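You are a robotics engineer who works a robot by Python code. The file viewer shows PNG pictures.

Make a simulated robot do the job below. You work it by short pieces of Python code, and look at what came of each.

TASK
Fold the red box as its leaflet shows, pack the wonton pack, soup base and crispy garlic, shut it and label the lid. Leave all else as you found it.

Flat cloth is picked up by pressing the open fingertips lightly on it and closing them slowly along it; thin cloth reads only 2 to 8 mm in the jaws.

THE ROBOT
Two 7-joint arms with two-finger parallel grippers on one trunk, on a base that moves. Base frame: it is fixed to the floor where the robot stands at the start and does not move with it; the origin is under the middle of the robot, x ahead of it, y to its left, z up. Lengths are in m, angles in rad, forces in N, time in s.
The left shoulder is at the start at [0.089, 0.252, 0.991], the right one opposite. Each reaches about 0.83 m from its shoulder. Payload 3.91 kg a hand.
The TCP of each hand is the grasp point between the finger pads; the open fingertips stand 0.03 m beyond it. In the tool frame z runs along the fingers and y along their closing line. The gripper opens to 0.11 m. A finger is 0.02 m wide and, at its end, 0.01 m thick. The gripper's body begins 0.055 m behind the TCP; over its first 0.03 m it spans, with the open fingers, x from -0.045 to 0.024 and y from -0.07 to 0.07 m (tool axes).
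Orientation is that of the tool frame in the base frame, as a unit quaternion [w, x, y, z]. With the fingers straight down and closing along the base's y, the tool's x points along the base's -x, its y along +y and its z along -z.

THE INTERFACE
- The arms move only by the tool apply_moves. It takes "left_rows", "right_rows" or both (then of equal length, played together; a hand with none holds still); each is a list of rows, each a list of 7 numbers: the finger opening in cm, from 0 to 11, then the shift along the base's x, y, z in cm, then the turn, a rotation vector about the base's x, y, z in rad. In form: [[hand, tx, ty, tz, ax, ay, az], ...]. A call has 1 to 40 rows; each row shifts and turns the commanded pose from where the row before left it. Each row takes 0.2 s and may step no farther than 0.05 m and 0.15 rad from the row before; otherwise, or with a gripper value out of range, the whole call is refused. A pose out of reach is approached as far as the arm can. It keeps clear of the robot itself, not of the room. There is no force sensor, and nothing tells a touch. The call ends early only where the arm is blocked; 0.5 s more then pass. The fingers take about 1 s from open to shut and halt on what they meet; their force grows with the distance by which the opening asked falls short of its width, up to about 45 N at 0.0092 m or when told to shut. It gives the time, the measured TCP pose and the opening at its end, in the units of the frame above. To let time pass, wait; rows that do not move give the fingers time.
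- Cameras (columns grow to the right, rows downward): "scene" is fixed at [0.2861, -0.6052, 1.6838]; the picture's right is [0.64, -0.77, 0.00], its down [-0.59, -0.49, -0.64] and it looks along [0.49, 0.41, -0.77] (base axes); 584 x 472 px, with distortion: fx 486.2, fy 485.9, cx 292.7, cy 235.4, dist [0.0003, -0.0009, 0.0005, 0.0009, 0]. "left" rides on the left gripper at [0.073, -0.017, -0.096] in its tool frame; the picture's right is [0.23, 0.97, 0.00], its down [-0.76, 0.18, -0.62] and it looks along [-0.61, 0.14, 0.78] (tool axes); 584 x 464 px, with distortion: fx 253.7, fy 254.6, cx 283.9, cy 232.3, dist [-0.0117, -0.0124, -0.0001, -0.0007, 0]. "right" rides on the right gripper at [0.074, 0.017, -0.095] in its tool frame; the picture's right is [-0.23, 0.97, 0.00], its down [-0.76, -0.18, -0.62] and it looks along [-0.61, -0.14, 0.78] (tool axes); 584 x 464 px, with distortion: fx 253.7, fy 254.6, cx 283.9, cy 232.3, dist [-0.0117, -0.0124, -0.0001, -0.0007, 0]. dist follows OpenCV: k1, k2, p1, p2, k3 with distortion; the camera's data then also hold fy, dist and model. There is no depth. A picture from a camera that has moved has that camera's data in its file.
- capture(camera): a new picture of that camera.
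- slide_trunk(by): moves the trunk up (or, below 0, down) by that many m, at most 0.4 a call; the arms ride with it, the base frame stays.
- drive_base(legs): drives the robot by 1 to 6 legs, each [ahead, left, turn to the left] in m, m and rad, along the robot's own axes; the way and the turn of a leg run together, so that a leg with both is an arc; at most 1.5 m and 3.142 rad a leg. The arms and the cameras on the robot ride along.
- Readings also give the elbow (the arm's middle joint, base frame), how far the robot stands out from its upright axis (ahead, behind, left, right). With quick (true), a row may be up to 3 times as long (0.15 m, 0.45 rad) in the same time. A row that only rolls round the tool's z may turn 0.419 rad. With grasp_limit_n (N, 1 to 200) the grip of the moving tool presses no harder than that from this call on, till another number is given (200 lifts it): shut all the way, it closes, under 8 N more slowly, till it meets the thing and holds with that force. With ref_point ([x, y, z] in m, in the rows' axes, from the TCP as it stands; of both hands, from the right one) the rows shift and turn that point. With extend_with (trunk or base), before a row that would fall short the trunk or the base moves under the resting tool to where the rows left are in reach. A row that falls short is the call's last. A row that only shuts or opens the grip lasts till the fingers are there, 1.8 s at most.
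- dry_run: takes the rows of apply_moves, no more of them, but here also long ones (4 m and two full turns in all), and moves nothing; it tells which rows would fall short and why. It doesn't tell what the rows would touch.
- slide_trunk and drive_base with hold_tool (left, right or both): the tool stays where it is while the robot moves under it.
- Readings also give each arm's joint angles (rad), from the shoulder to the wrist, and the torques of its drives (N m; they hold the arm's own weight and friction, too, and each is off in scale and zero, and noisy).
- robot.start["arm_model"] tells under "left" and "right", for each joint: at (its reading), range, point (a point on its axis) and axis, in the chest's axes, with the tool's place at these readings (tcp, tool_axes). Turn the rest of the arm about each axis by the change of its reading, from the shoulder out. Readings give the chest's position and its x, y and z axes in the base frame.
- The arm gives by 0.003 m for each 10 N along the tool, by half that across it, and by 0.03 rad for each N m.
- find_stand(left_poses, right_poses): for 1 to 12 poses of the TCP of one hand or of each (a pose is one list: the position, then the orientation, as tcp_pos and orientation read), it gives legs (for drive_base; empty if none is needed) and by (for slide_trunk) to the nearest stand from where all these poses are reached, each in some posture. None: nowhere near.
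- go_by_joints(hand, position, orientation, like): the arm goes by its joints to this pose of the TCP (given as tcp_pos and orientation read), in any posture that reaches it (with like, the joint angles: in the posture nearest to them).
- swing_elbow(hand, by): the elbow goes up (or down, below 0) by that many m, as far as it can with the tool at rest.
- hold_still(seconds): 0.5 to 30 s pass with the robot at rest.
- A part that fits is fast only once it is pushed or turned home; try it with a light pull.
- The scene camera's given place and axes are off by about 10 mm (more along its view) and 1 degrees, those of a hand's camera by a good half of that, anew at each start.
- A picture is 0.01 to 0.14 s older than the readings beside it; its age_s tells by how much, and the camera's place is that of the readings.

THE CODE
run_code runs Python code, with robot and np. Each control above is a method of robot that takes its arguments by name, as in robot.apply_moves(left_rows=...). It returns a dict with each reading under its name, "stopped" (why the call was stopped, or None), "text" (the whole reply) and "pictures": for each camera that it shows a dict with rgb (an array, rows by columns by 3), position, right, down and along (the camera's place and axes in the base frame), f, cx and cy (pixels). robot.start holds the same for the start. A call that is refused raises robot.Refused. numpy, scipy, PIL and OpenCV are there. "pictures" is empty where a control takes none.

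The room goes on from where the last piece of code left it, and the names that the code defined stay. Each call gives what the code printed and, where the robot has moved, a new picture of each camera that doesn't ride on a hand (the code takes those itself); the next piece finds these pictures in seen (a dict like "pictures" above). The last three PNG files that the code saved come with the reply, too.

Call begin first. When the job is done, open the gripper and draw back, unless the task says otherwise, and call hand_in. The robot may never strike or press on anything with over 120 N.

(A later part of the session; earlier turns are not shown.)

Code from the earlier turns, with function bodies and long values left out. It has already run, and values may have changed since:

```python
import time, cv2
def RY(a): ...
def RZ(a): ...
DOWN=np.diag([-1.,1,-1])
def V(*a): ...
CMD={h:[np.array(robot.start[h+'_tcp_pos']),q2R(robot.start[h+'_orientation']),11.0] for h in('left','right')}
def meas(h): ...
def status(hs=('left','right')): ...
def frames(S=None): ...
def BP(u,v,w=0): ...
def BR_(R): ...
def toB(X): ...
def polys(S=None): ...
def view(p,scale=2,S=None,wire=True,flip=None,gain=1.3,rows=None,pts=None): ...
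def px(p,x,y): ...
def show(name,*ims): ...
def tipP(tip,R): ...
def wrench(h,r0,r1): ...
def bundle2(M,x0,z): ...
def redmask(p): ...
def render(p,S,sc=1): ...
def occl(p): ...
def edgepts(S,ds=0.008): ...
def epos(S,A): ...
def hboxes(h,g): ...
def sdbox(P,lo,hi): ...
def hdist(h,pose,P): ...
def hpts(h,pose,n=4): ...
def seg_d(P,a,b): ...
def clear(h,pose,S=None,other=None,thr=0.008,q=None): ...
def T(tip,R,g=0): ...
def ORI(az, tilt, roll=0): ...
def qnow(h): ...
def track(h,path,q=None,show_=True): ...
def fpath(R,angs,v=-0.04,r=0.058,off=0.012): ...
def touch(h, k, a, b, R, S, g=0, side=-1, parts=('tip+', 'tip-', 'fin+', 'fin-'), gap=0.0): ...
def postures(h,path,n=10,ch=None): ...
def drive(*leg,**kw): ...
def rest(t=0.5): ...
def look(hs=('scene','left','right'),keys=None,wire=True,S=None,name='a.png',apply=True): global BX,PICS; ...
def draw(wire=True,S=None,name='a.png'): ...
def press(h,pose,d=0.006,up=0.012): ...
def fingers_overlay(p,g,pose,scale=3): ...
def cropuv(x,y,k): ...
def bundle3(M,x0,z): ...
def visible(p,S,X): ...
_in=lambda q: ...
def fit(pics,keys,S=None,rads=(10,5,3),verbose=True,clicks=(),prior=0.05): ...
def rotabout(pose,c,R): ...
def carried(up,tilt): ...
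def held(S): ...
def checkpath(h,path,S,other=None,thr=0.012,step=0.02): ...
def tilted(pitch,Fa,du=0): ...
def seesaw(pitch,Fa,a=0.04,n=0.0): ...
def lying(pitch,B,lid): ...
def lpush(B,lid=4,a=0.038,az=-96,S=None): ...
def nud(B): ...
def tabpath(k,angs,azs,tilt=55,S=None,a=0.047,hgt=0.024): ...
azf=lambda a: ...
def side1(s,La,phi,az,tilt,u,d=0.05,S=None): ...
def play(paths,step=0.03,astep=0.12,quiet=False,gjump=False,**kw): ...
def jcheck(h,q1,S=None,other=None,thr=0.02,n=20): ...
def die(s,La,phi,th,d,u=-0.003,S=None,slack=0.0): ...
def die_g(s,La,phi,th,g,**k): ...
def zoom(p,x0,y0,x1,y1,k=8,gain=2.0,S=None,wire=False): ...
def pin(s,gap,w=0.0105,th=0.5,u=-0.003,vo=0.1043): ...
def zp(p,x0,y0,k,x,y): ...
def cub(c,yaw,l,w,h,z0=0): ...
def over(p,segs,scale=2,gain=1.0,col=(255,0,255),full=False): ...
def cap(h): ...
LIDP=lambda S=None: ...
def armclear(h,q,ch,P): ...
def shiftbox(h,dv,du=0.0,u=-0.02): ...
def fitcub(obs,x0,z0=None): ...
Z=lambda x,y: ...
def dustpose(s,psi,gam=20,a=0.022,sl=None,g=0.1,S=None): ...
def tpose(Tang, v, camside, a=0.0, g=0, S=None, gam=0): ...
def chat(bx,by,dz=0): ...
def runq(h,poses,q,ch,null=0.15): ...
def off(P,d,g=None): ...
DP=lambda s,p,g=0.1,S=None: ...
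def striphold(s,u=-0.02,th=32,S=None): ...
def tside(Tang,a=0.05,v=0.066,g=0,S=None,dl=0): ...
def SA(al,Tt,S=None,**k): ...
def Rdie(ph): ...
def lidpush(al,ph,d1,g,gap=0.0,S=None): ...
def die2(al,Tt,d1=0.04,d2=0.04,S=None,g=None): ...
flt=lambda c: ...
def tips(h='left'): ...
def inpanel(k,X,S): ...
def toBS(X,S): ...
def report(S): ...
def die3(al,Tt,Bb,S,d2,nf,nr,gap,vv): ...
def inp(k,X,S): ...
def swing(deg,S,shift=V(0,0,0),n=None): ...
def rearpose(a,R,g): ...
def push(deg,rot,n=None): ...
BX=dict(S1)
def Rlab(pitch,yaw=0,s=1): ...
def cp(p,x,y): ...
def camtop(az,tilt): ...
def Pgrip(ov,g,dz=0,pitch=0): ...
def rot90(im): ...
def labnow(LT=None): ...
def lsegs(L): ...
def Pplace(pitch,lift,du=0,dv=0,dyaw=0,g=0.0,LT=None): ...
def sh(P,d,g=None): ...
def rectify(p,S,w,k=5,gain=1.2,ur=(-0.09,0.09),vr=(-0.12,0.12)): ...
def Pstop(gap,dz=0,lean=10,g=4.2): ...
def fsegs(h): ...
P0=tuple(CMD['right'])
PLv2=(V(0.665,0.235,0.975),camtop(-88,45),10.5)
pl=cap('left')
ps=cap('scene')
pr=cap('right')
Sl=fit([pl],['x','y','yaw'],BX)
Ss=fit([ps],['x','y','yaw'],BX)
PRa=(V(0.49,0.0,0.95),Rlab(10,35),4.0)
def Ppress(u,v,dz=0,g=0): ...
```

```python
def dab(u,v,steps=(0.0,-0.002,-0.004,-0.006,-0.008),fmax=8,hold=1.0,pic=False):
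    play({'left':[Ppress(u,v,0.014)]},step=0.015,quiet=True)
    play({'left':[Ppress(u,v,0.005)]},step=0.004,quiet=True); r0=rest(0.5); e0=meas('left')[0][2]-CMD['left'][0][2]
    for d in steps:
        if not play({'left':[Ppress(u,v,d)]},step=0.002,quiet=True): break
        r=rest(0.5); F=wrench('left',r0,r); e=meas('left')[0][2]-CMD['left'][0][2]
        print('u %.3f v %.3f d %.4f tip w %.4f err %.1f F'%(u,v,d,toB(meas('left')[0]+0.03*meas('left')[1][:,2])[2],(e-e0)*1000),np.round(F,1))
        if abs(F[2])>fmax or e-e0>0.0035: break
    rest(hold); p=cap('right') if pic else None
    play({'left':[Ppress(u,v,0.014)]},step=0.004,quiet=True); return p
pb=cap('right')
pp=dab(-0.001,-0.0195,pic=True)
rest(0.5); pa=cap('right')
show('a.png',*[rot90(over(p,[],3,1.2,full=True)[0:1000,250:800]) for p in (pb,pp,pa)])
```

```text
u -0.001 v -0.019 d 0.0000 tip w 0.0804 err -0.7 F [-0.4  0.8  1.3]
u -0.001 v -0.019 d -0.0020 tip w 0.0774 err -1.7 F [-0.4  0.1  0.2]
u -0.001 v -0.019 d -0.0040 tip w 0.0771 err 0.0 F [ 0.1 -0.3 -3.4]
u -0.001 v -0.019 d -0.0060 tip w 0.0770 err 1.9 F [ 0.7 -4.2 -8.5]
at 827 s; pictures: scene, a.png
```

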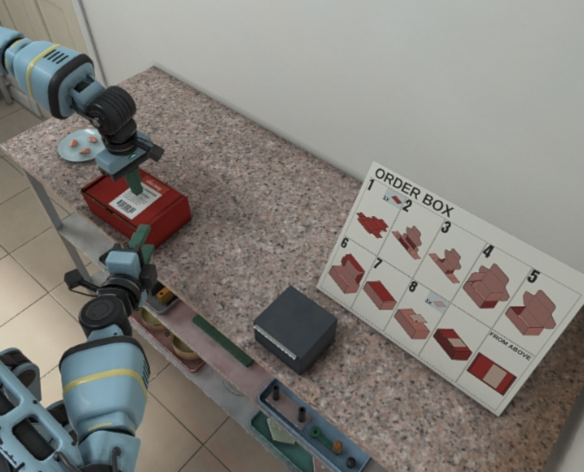

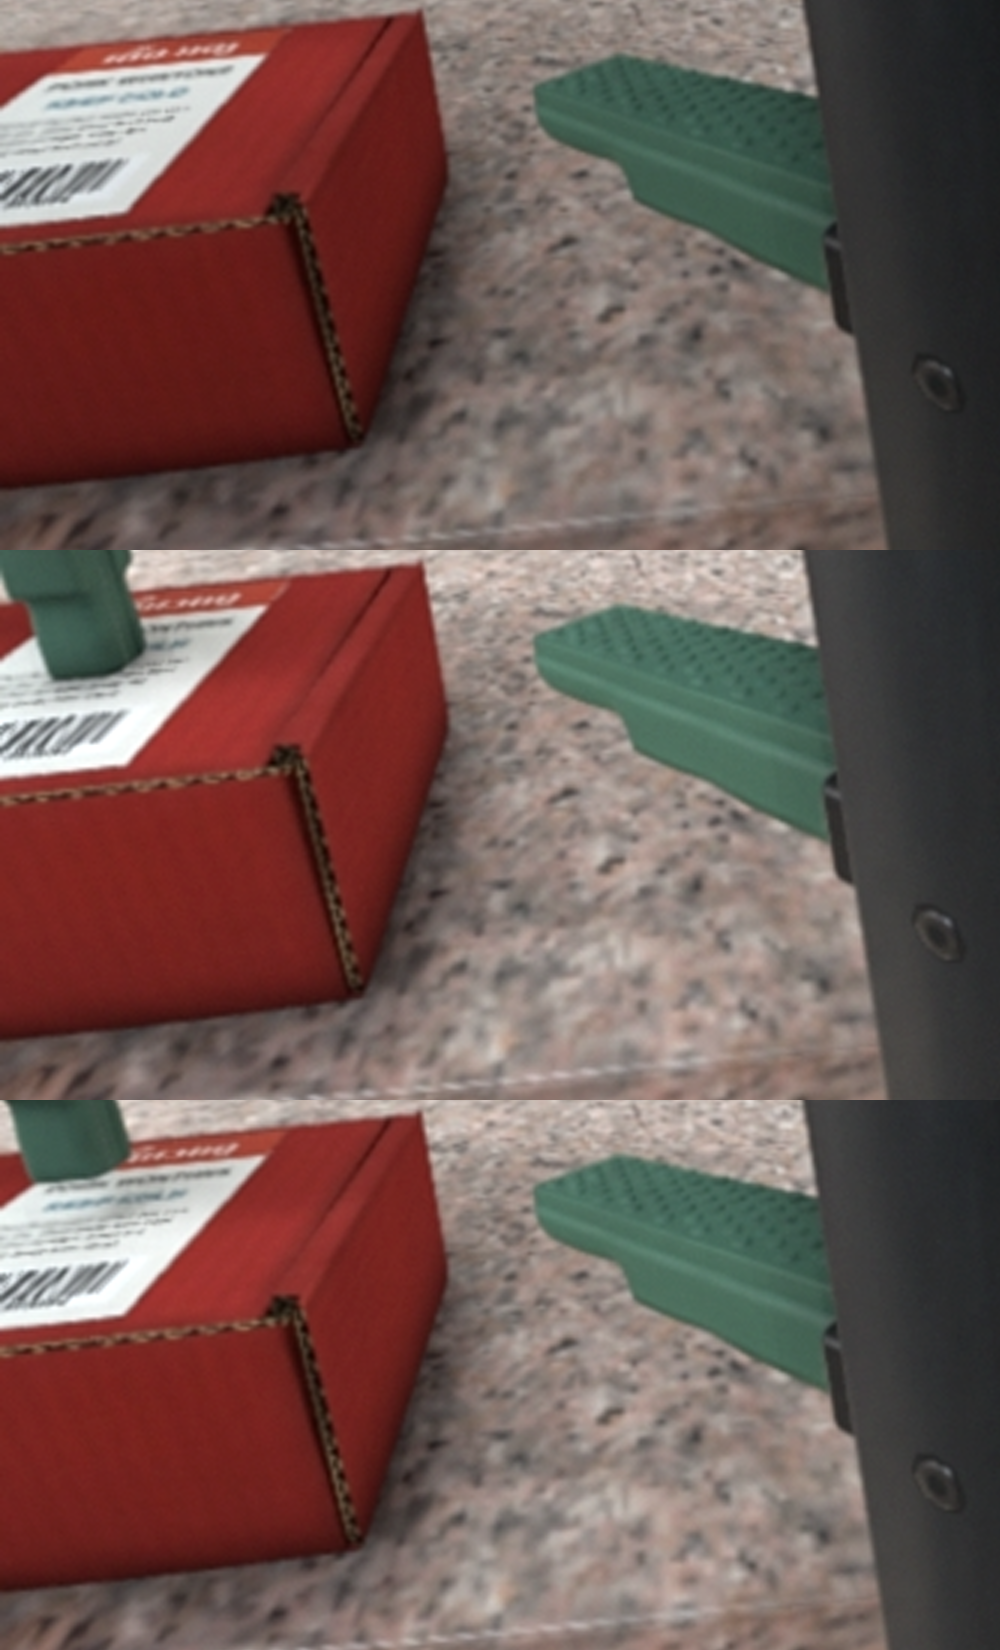

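```python
for u,v in [(0.041,0.004),(0.041,-0.0195),(0.041,-0.043),(0.0,-0.043),(-0.043,-0.043),(-0.043,-0.0195),(-0.043,0.004),(0.0,0.004)]:
    dab(u,v,steps=(-0.003,-0.005,-0.0065,-0.008),fmax=6,hold=0.7)
play({'left':[Ppress(0,0.0,0.05)]},step=0.015)
rest(0.5); pa=cap('right')
show('a.png',*[rot90(over(p,[],2,1.2,full=True)[0:700,100:600]) for p in (pb,pa)])
```

```text
u 0.041 v 0.004 d -0.0030 tip w 0.0799 err 3.2 F [ 0.6 -1.8 -6.3]
u 0.041 v -0.019 d -0.0030 tip w 0.0792 err 1.8 F [-1.6  1.6 -3.4]
u 0.041 v -0.019 d -0.0050 tip w 0.0790 err 3.6 F [ 0.8 -1.2 -7.9]
u 0.041 v -0.043 d -0.0030 tip w 0.0796 err 2.8 F [ 0.1 -0.3 -3.4]
u 0.041 v -0.043 d -0.0050 tip w 0.0795 err 4.7 F [ 0.8 -1.  -7.8]
u 0.000 v -0.043 d -0.0030 tip w 0.0785 err 0.2 F [ 0.1 -0.8 -2.4]
u 0.000 v -0.043 d -0.0050 tip w 0.0784 err 2.1 F [ 0.6 -1.6 -6.4]
u -0.043 v -0.043 d -0.0030 tip w 0.0767 err -0.3 F [-0.  -0.7 -0.9]
u -0.043 v -0.043 d -0.0050 tip w 0.0765 err 1.5 F [ 0.1 -1.8 -3. ]
u -0.043 v -0.043 d -0.0065 tip w 0.0763 err 2.8 F [ 0.4 -1.9 -7.3]
u -0.043 v -0.019 d -0.0030 tip w 0.0782 err 0.8 F [-0.3  0.6  0.7]
u -0.043 v -0.019 d -0.0050 tip w 0.0769 err 1.5 F [ 0.  -0.8 -2.9]
u -0.043 v -0.019 d -0.0065 tip w 0.0767 err 2.8 F [ 0.6 -1.7 -6.6]
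u -0.043 v 0.004 d -0.0030 tip w 0.0771 err 1.4 F [-0.1 -0.5 -0.3]
u -0.043 v 0.004 d -0.0050 tip w 0.0767 err 3.0 F [-0.1 -1.1 -3.7]
u -0.043 v 0.004 d -0.0065 tip w 0.0761 err 3.9 F [ 0.5 -2.2 -6.9]
u 0.000 v 0.004 d -0.0030 tip w 0.0774 err 0.6 F [ 0.5 -1.4 -4.6]
u 0.000 v 0.004 d -0.0050 tip w 0.0774 err 2.6 F [ 0.8 -1.6 -7. ]
left p [0.6673 0.156  0.9606] err mm [-0.1  0.3  1.8] rot err [ 0.  -0.2  0. ] gap 0.0 q [2.044, 0.108, -1.883, 1.445, -1.405, 1.293, -0.236] elbow [0.5604, 0.4326, 1.2292]
at 886 s; pictures: scene, a.png
```

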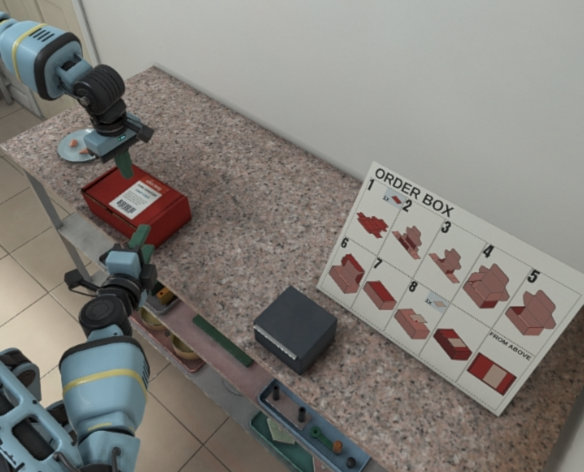

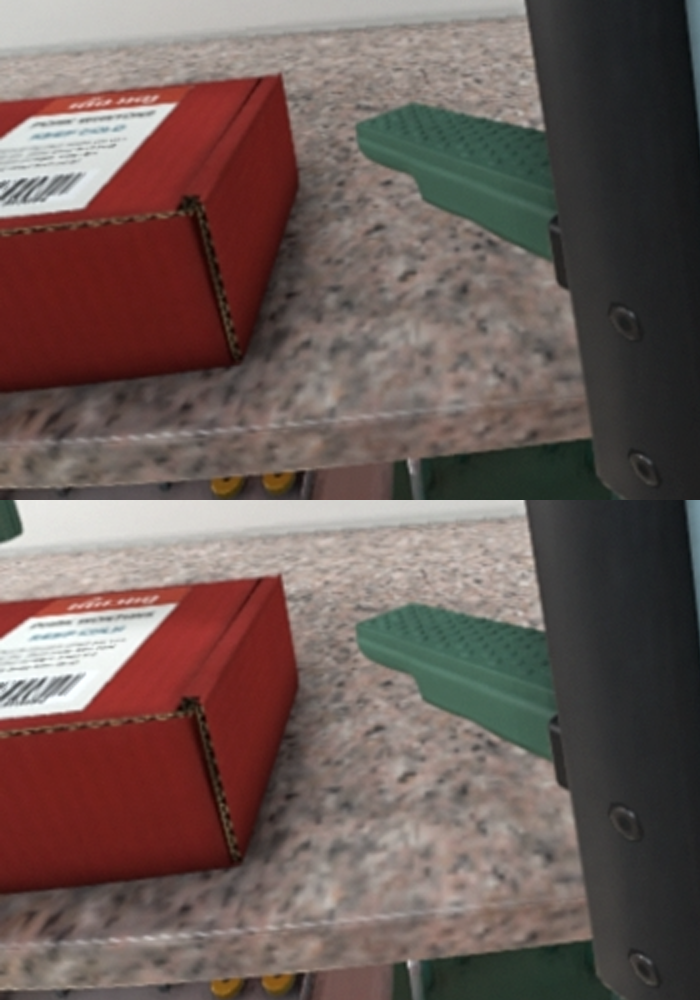

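```python
pb=cap('right'); sb=cap('scene')
play({'left':[Ppress(0,-0.025,0.014),Ppress(0,-0.025,0.005)]},step=0.01,quiet=True); r0=rest(0.5)
play({'left':[Ppress(0,-0.025,-0.0022)]},step=0.002,quiet=True); r1=rest(0.5); print(wrench('left',r0,r1),toB(meas('left')[0]))
p1=cap('right'); l1=cap('left')
play({'left':[Ppress(0,-0.017,-0.0022)]},step=0.002,quiet=True); r2=rest(0.5); print(wrench('left',r0,r2),toB(meas('left')[0]))
p2=cap('right'); l2=cap('left')
play({'left':[Ppress(0,-0.017,0.014),Ppress(0,0,0.05)]},step=0.006,quiet=True); rest(0.5); pa=cap('right')
show('a.png',*[rot90(over(p,[],4,1.2,full=True)[0:900,750:1100]) for p in (pb,p1,p2,pa)])
show('b.png',over(l1,[],2,1.0),over(l2,[],2,1.0))
```

```text
[ 0.121  -1.463  -1.3501] [-0.0006 -0.0253  0.1078]
[ 0.7936  0.0574 -3.8577] [-0.0004 -0.018   0.1076]
at 894 s; pictures: scene, a.png, b.png
```

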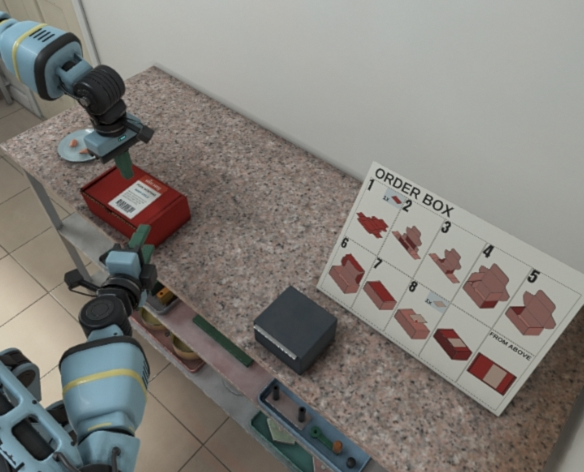

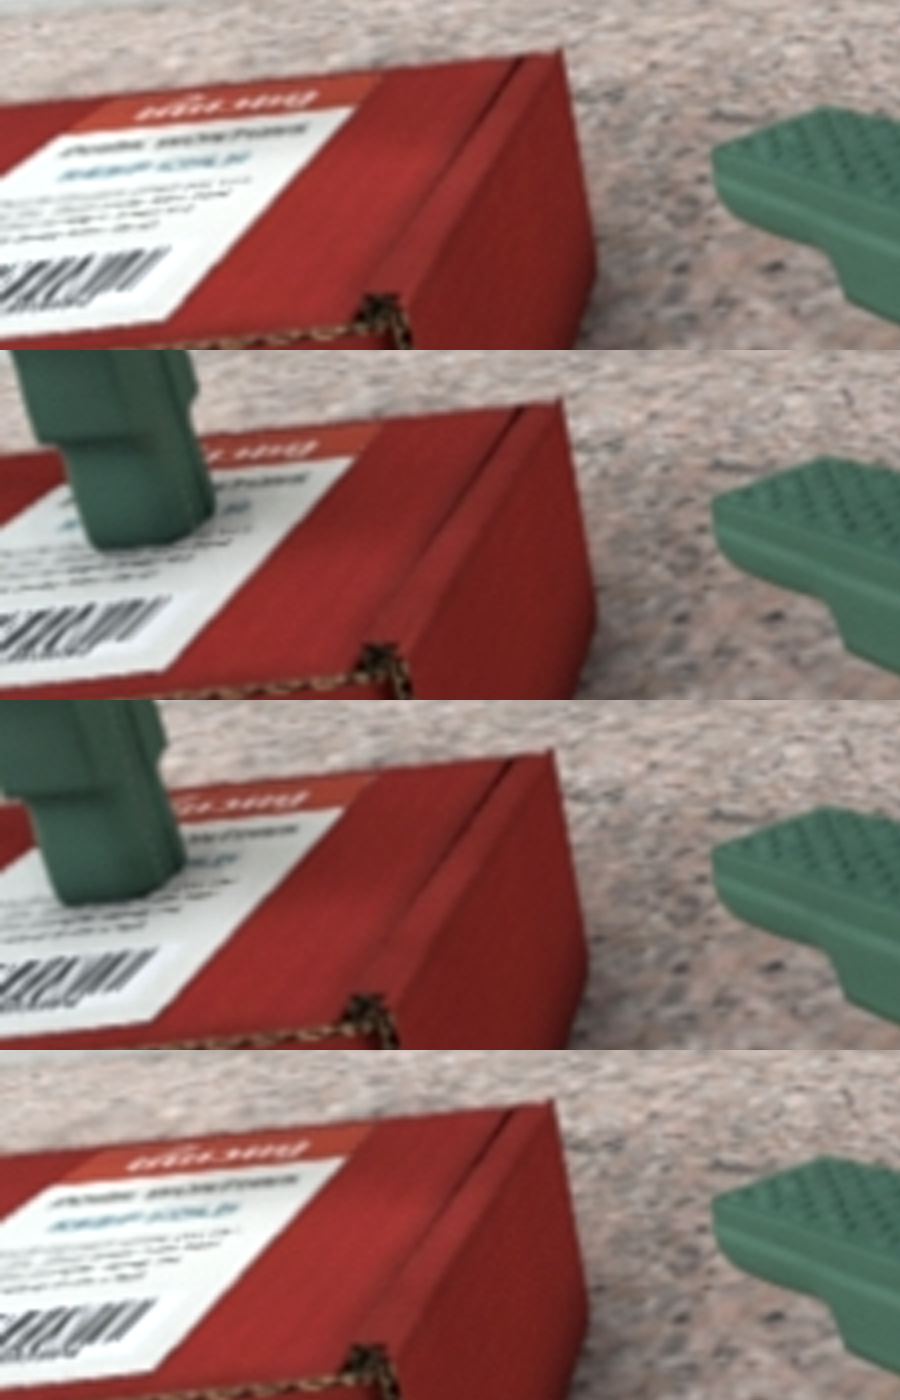

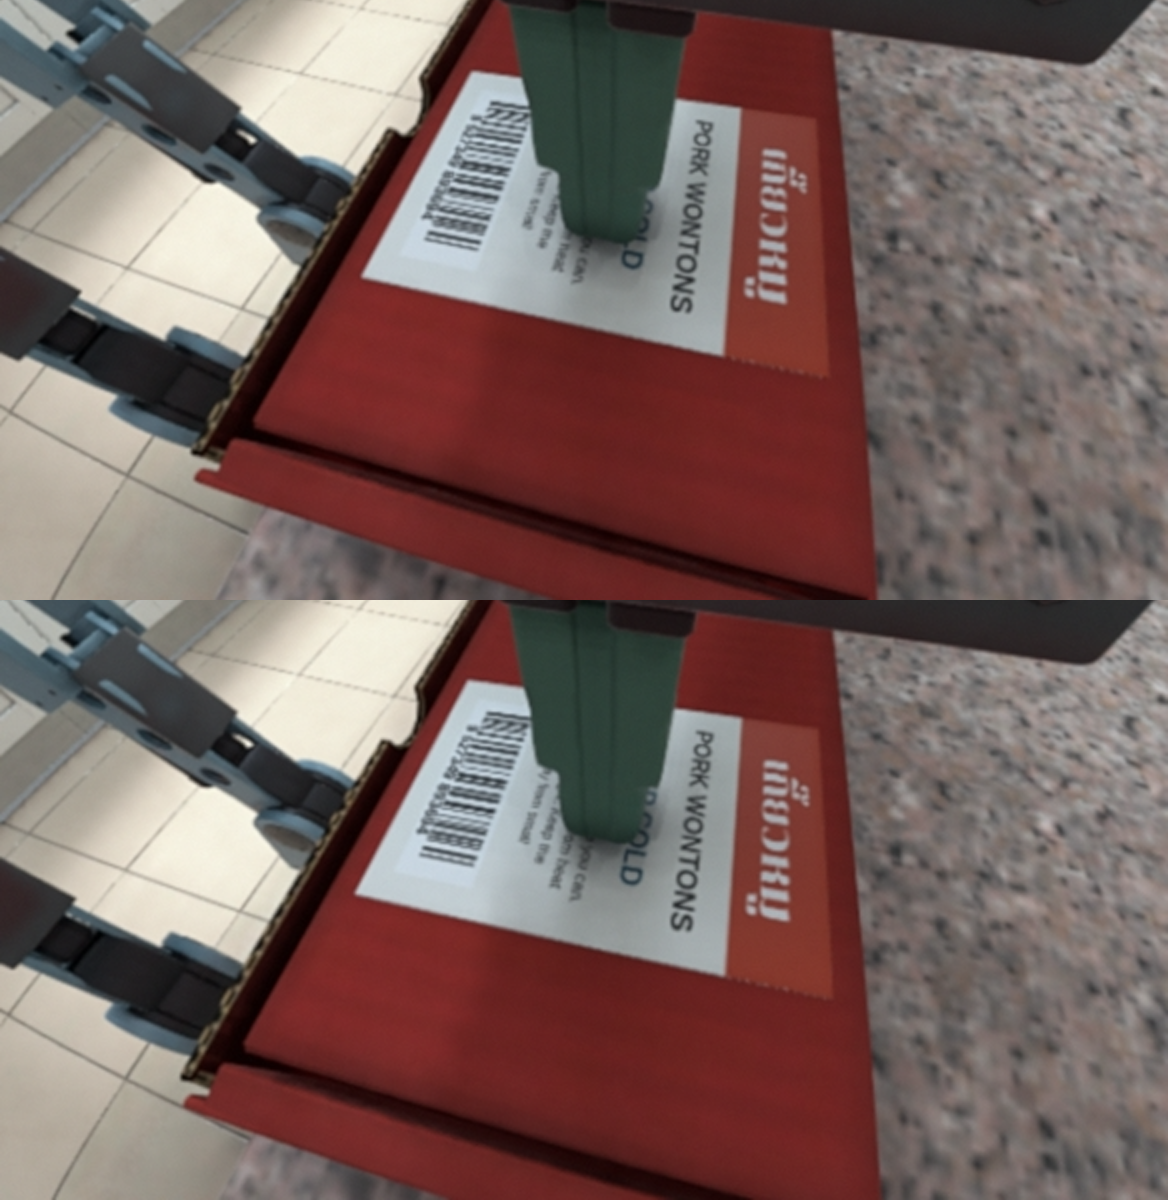

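```python
play({'left':[(V(0.665,0.2,1.0),Rdie(0),6.0),(V(0.665,0.26,0.985),camtop(-88,45),11.0)],'right':[None,(V(0.55,-0.04,0.96),Rlab(10,35),11.0)]},step=0.025)
rest(0.5); pl=cap('left'); ps=cap('scene')
Sl=fit([pl],['x','y','yaw'],BX)
i1=rectify(pl,Sl,0.0775,4)
play({'left':[(V(0.60,0.36,1.06),camtop(-88,20),11.0)],'right':[(V(0.55,-0.06,0.98),Rlab(10,30),11.0)]},step=0.025)
drive(-0.2,0,0)
robot.hold_still(seconds=15); rest(0.5); status()
ps=cap('scene'); Sf=fit([ps],['x','y','yaw'],BX)
s0=robot.start['pictures']['scene']['rgb']
show('a.png',i1,rectify(ps,Sf,0.0775,4))
show('b.png',cv2.resize(np.hstack([s0,ps['rgb']]),None,fx=1.6,fy=1.6,interpolation=cv2.INTER_CUBIC))
show('c.png',cv2.resize(ps['rgb'][120:280,50:220],None,fx=6,fy=6,interpolation=cv2.INTER_CUBIC))
```

```text
left p [0.6644 0.2603 0.986 ] err mm [-0.6  0.3  1. ] rot err [-0.2 -0.2  0.3] gap 0.1098 q [1.791, 0.792, -1.63, 1.817, -1.203, 0.784, -0.728] elbow [0.4769, 0.642, 1.1642]
right p [ 0.5501 -0.0394  0.9612] err mm [0.1 0.6 1.2] rot err [ 0.1 -0.  -0. ] gap 0.1095 q [0.105, 1.239, -0.515, 2.447, 2.34, 0.382, 0.061] elbow [0.2171, -0.3852, 1.0738]
n 131 med px 0.21 x=0.6672 y=0.1597 yaw=2.3(0.1)
left p [0.5994 0.361  1.0606] err mm [-0.6  1.   0.6] rot err [-0.2 -0.1  0.2] gap 0.1098 q [2.143, 0.983, -1.695, 2.093, -1.286, 1.243, -0.454] elbow [0.4325, 0.6873, 1.2365]
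right p [ 0.5498 -0.0599  0.9814] err mm [-0.2  0.1  1.4] rot err [0.2 0.  0.1] gap 0.1095 q [0.021, 1.335, -0.428, 2.513, 2.339, 0.506, 0.143] elbow [0.2191, -0.3983, 1.1047]
None [-0.0177, 0.1792, -0.006] [0.01, 0.176, 1.2032]
left p [0.4019 0.3604 1.0607] err mm [-0.5  0.9 -0.8] rot err [0. 0. 0.] gap 0.1098 q [2.142, 0.981, -1.695, 2.091, -1.285, 1.243, -0.456] elbow [0.2362, 0.6902, 1.2343]
right p [ 0.351  -0.0583  0.9812] err mm [-2.   0.4 -0.2] rot err [0. 0. 0.] gap 0.1095 q [0.024, 1.332, -0.429, 2.512, 2.339, 0.504, 0.141] elbow [0.0208, -0.3944, 1.1017]
n 273 med px 0.29 x=0.6678 y=0.1576 yaw=2.4(0.2)
at 916 s; pictures: scene, a.png, b.png, c.png
```

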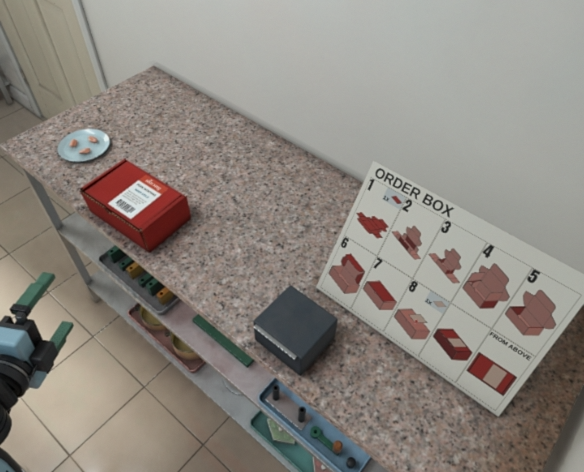

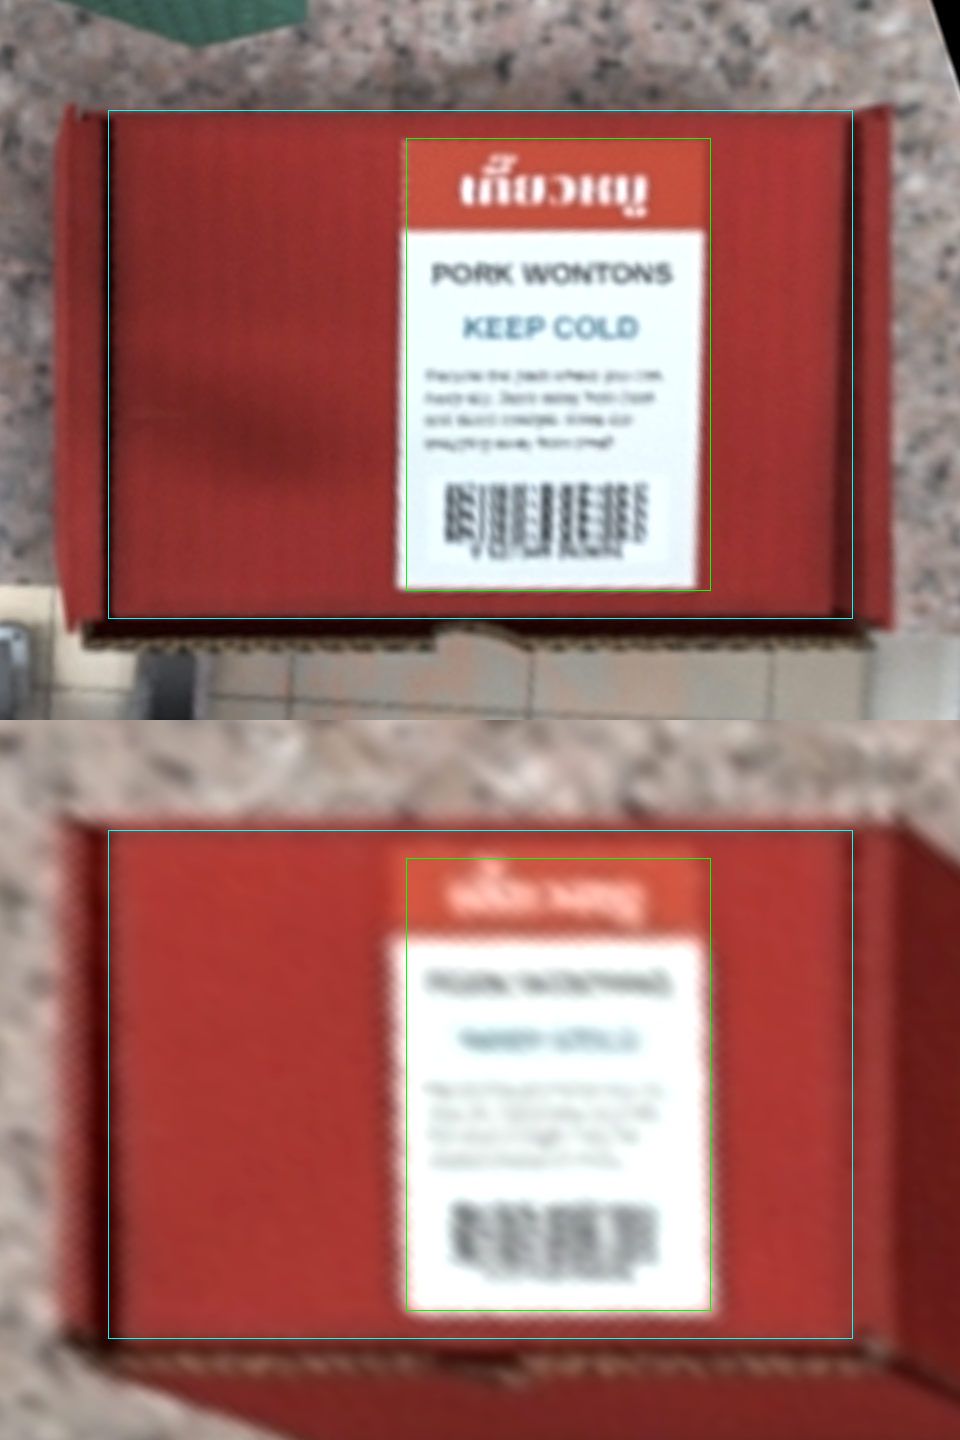

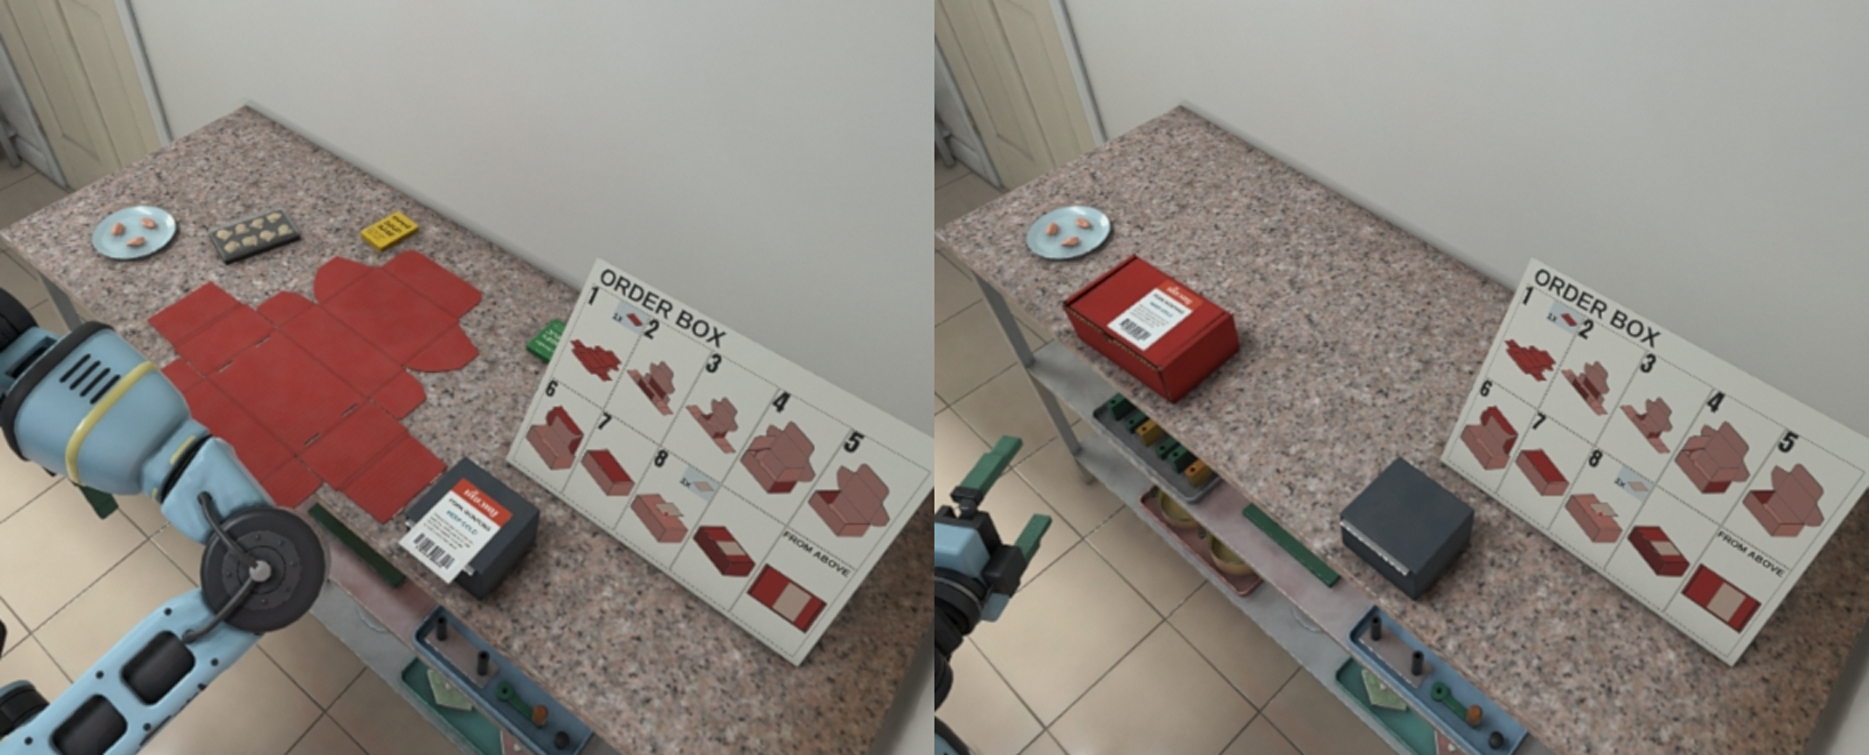

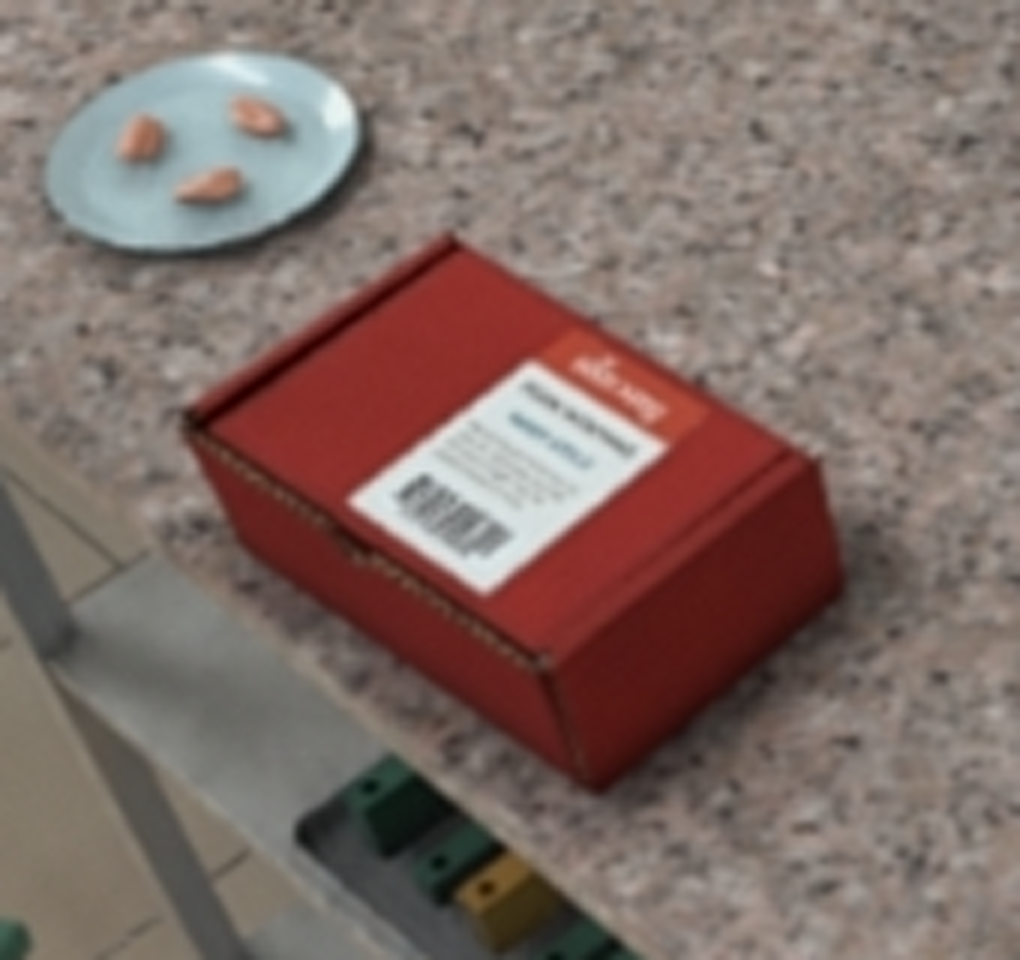

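Request:
hand_in()

```text
Handed in.
```

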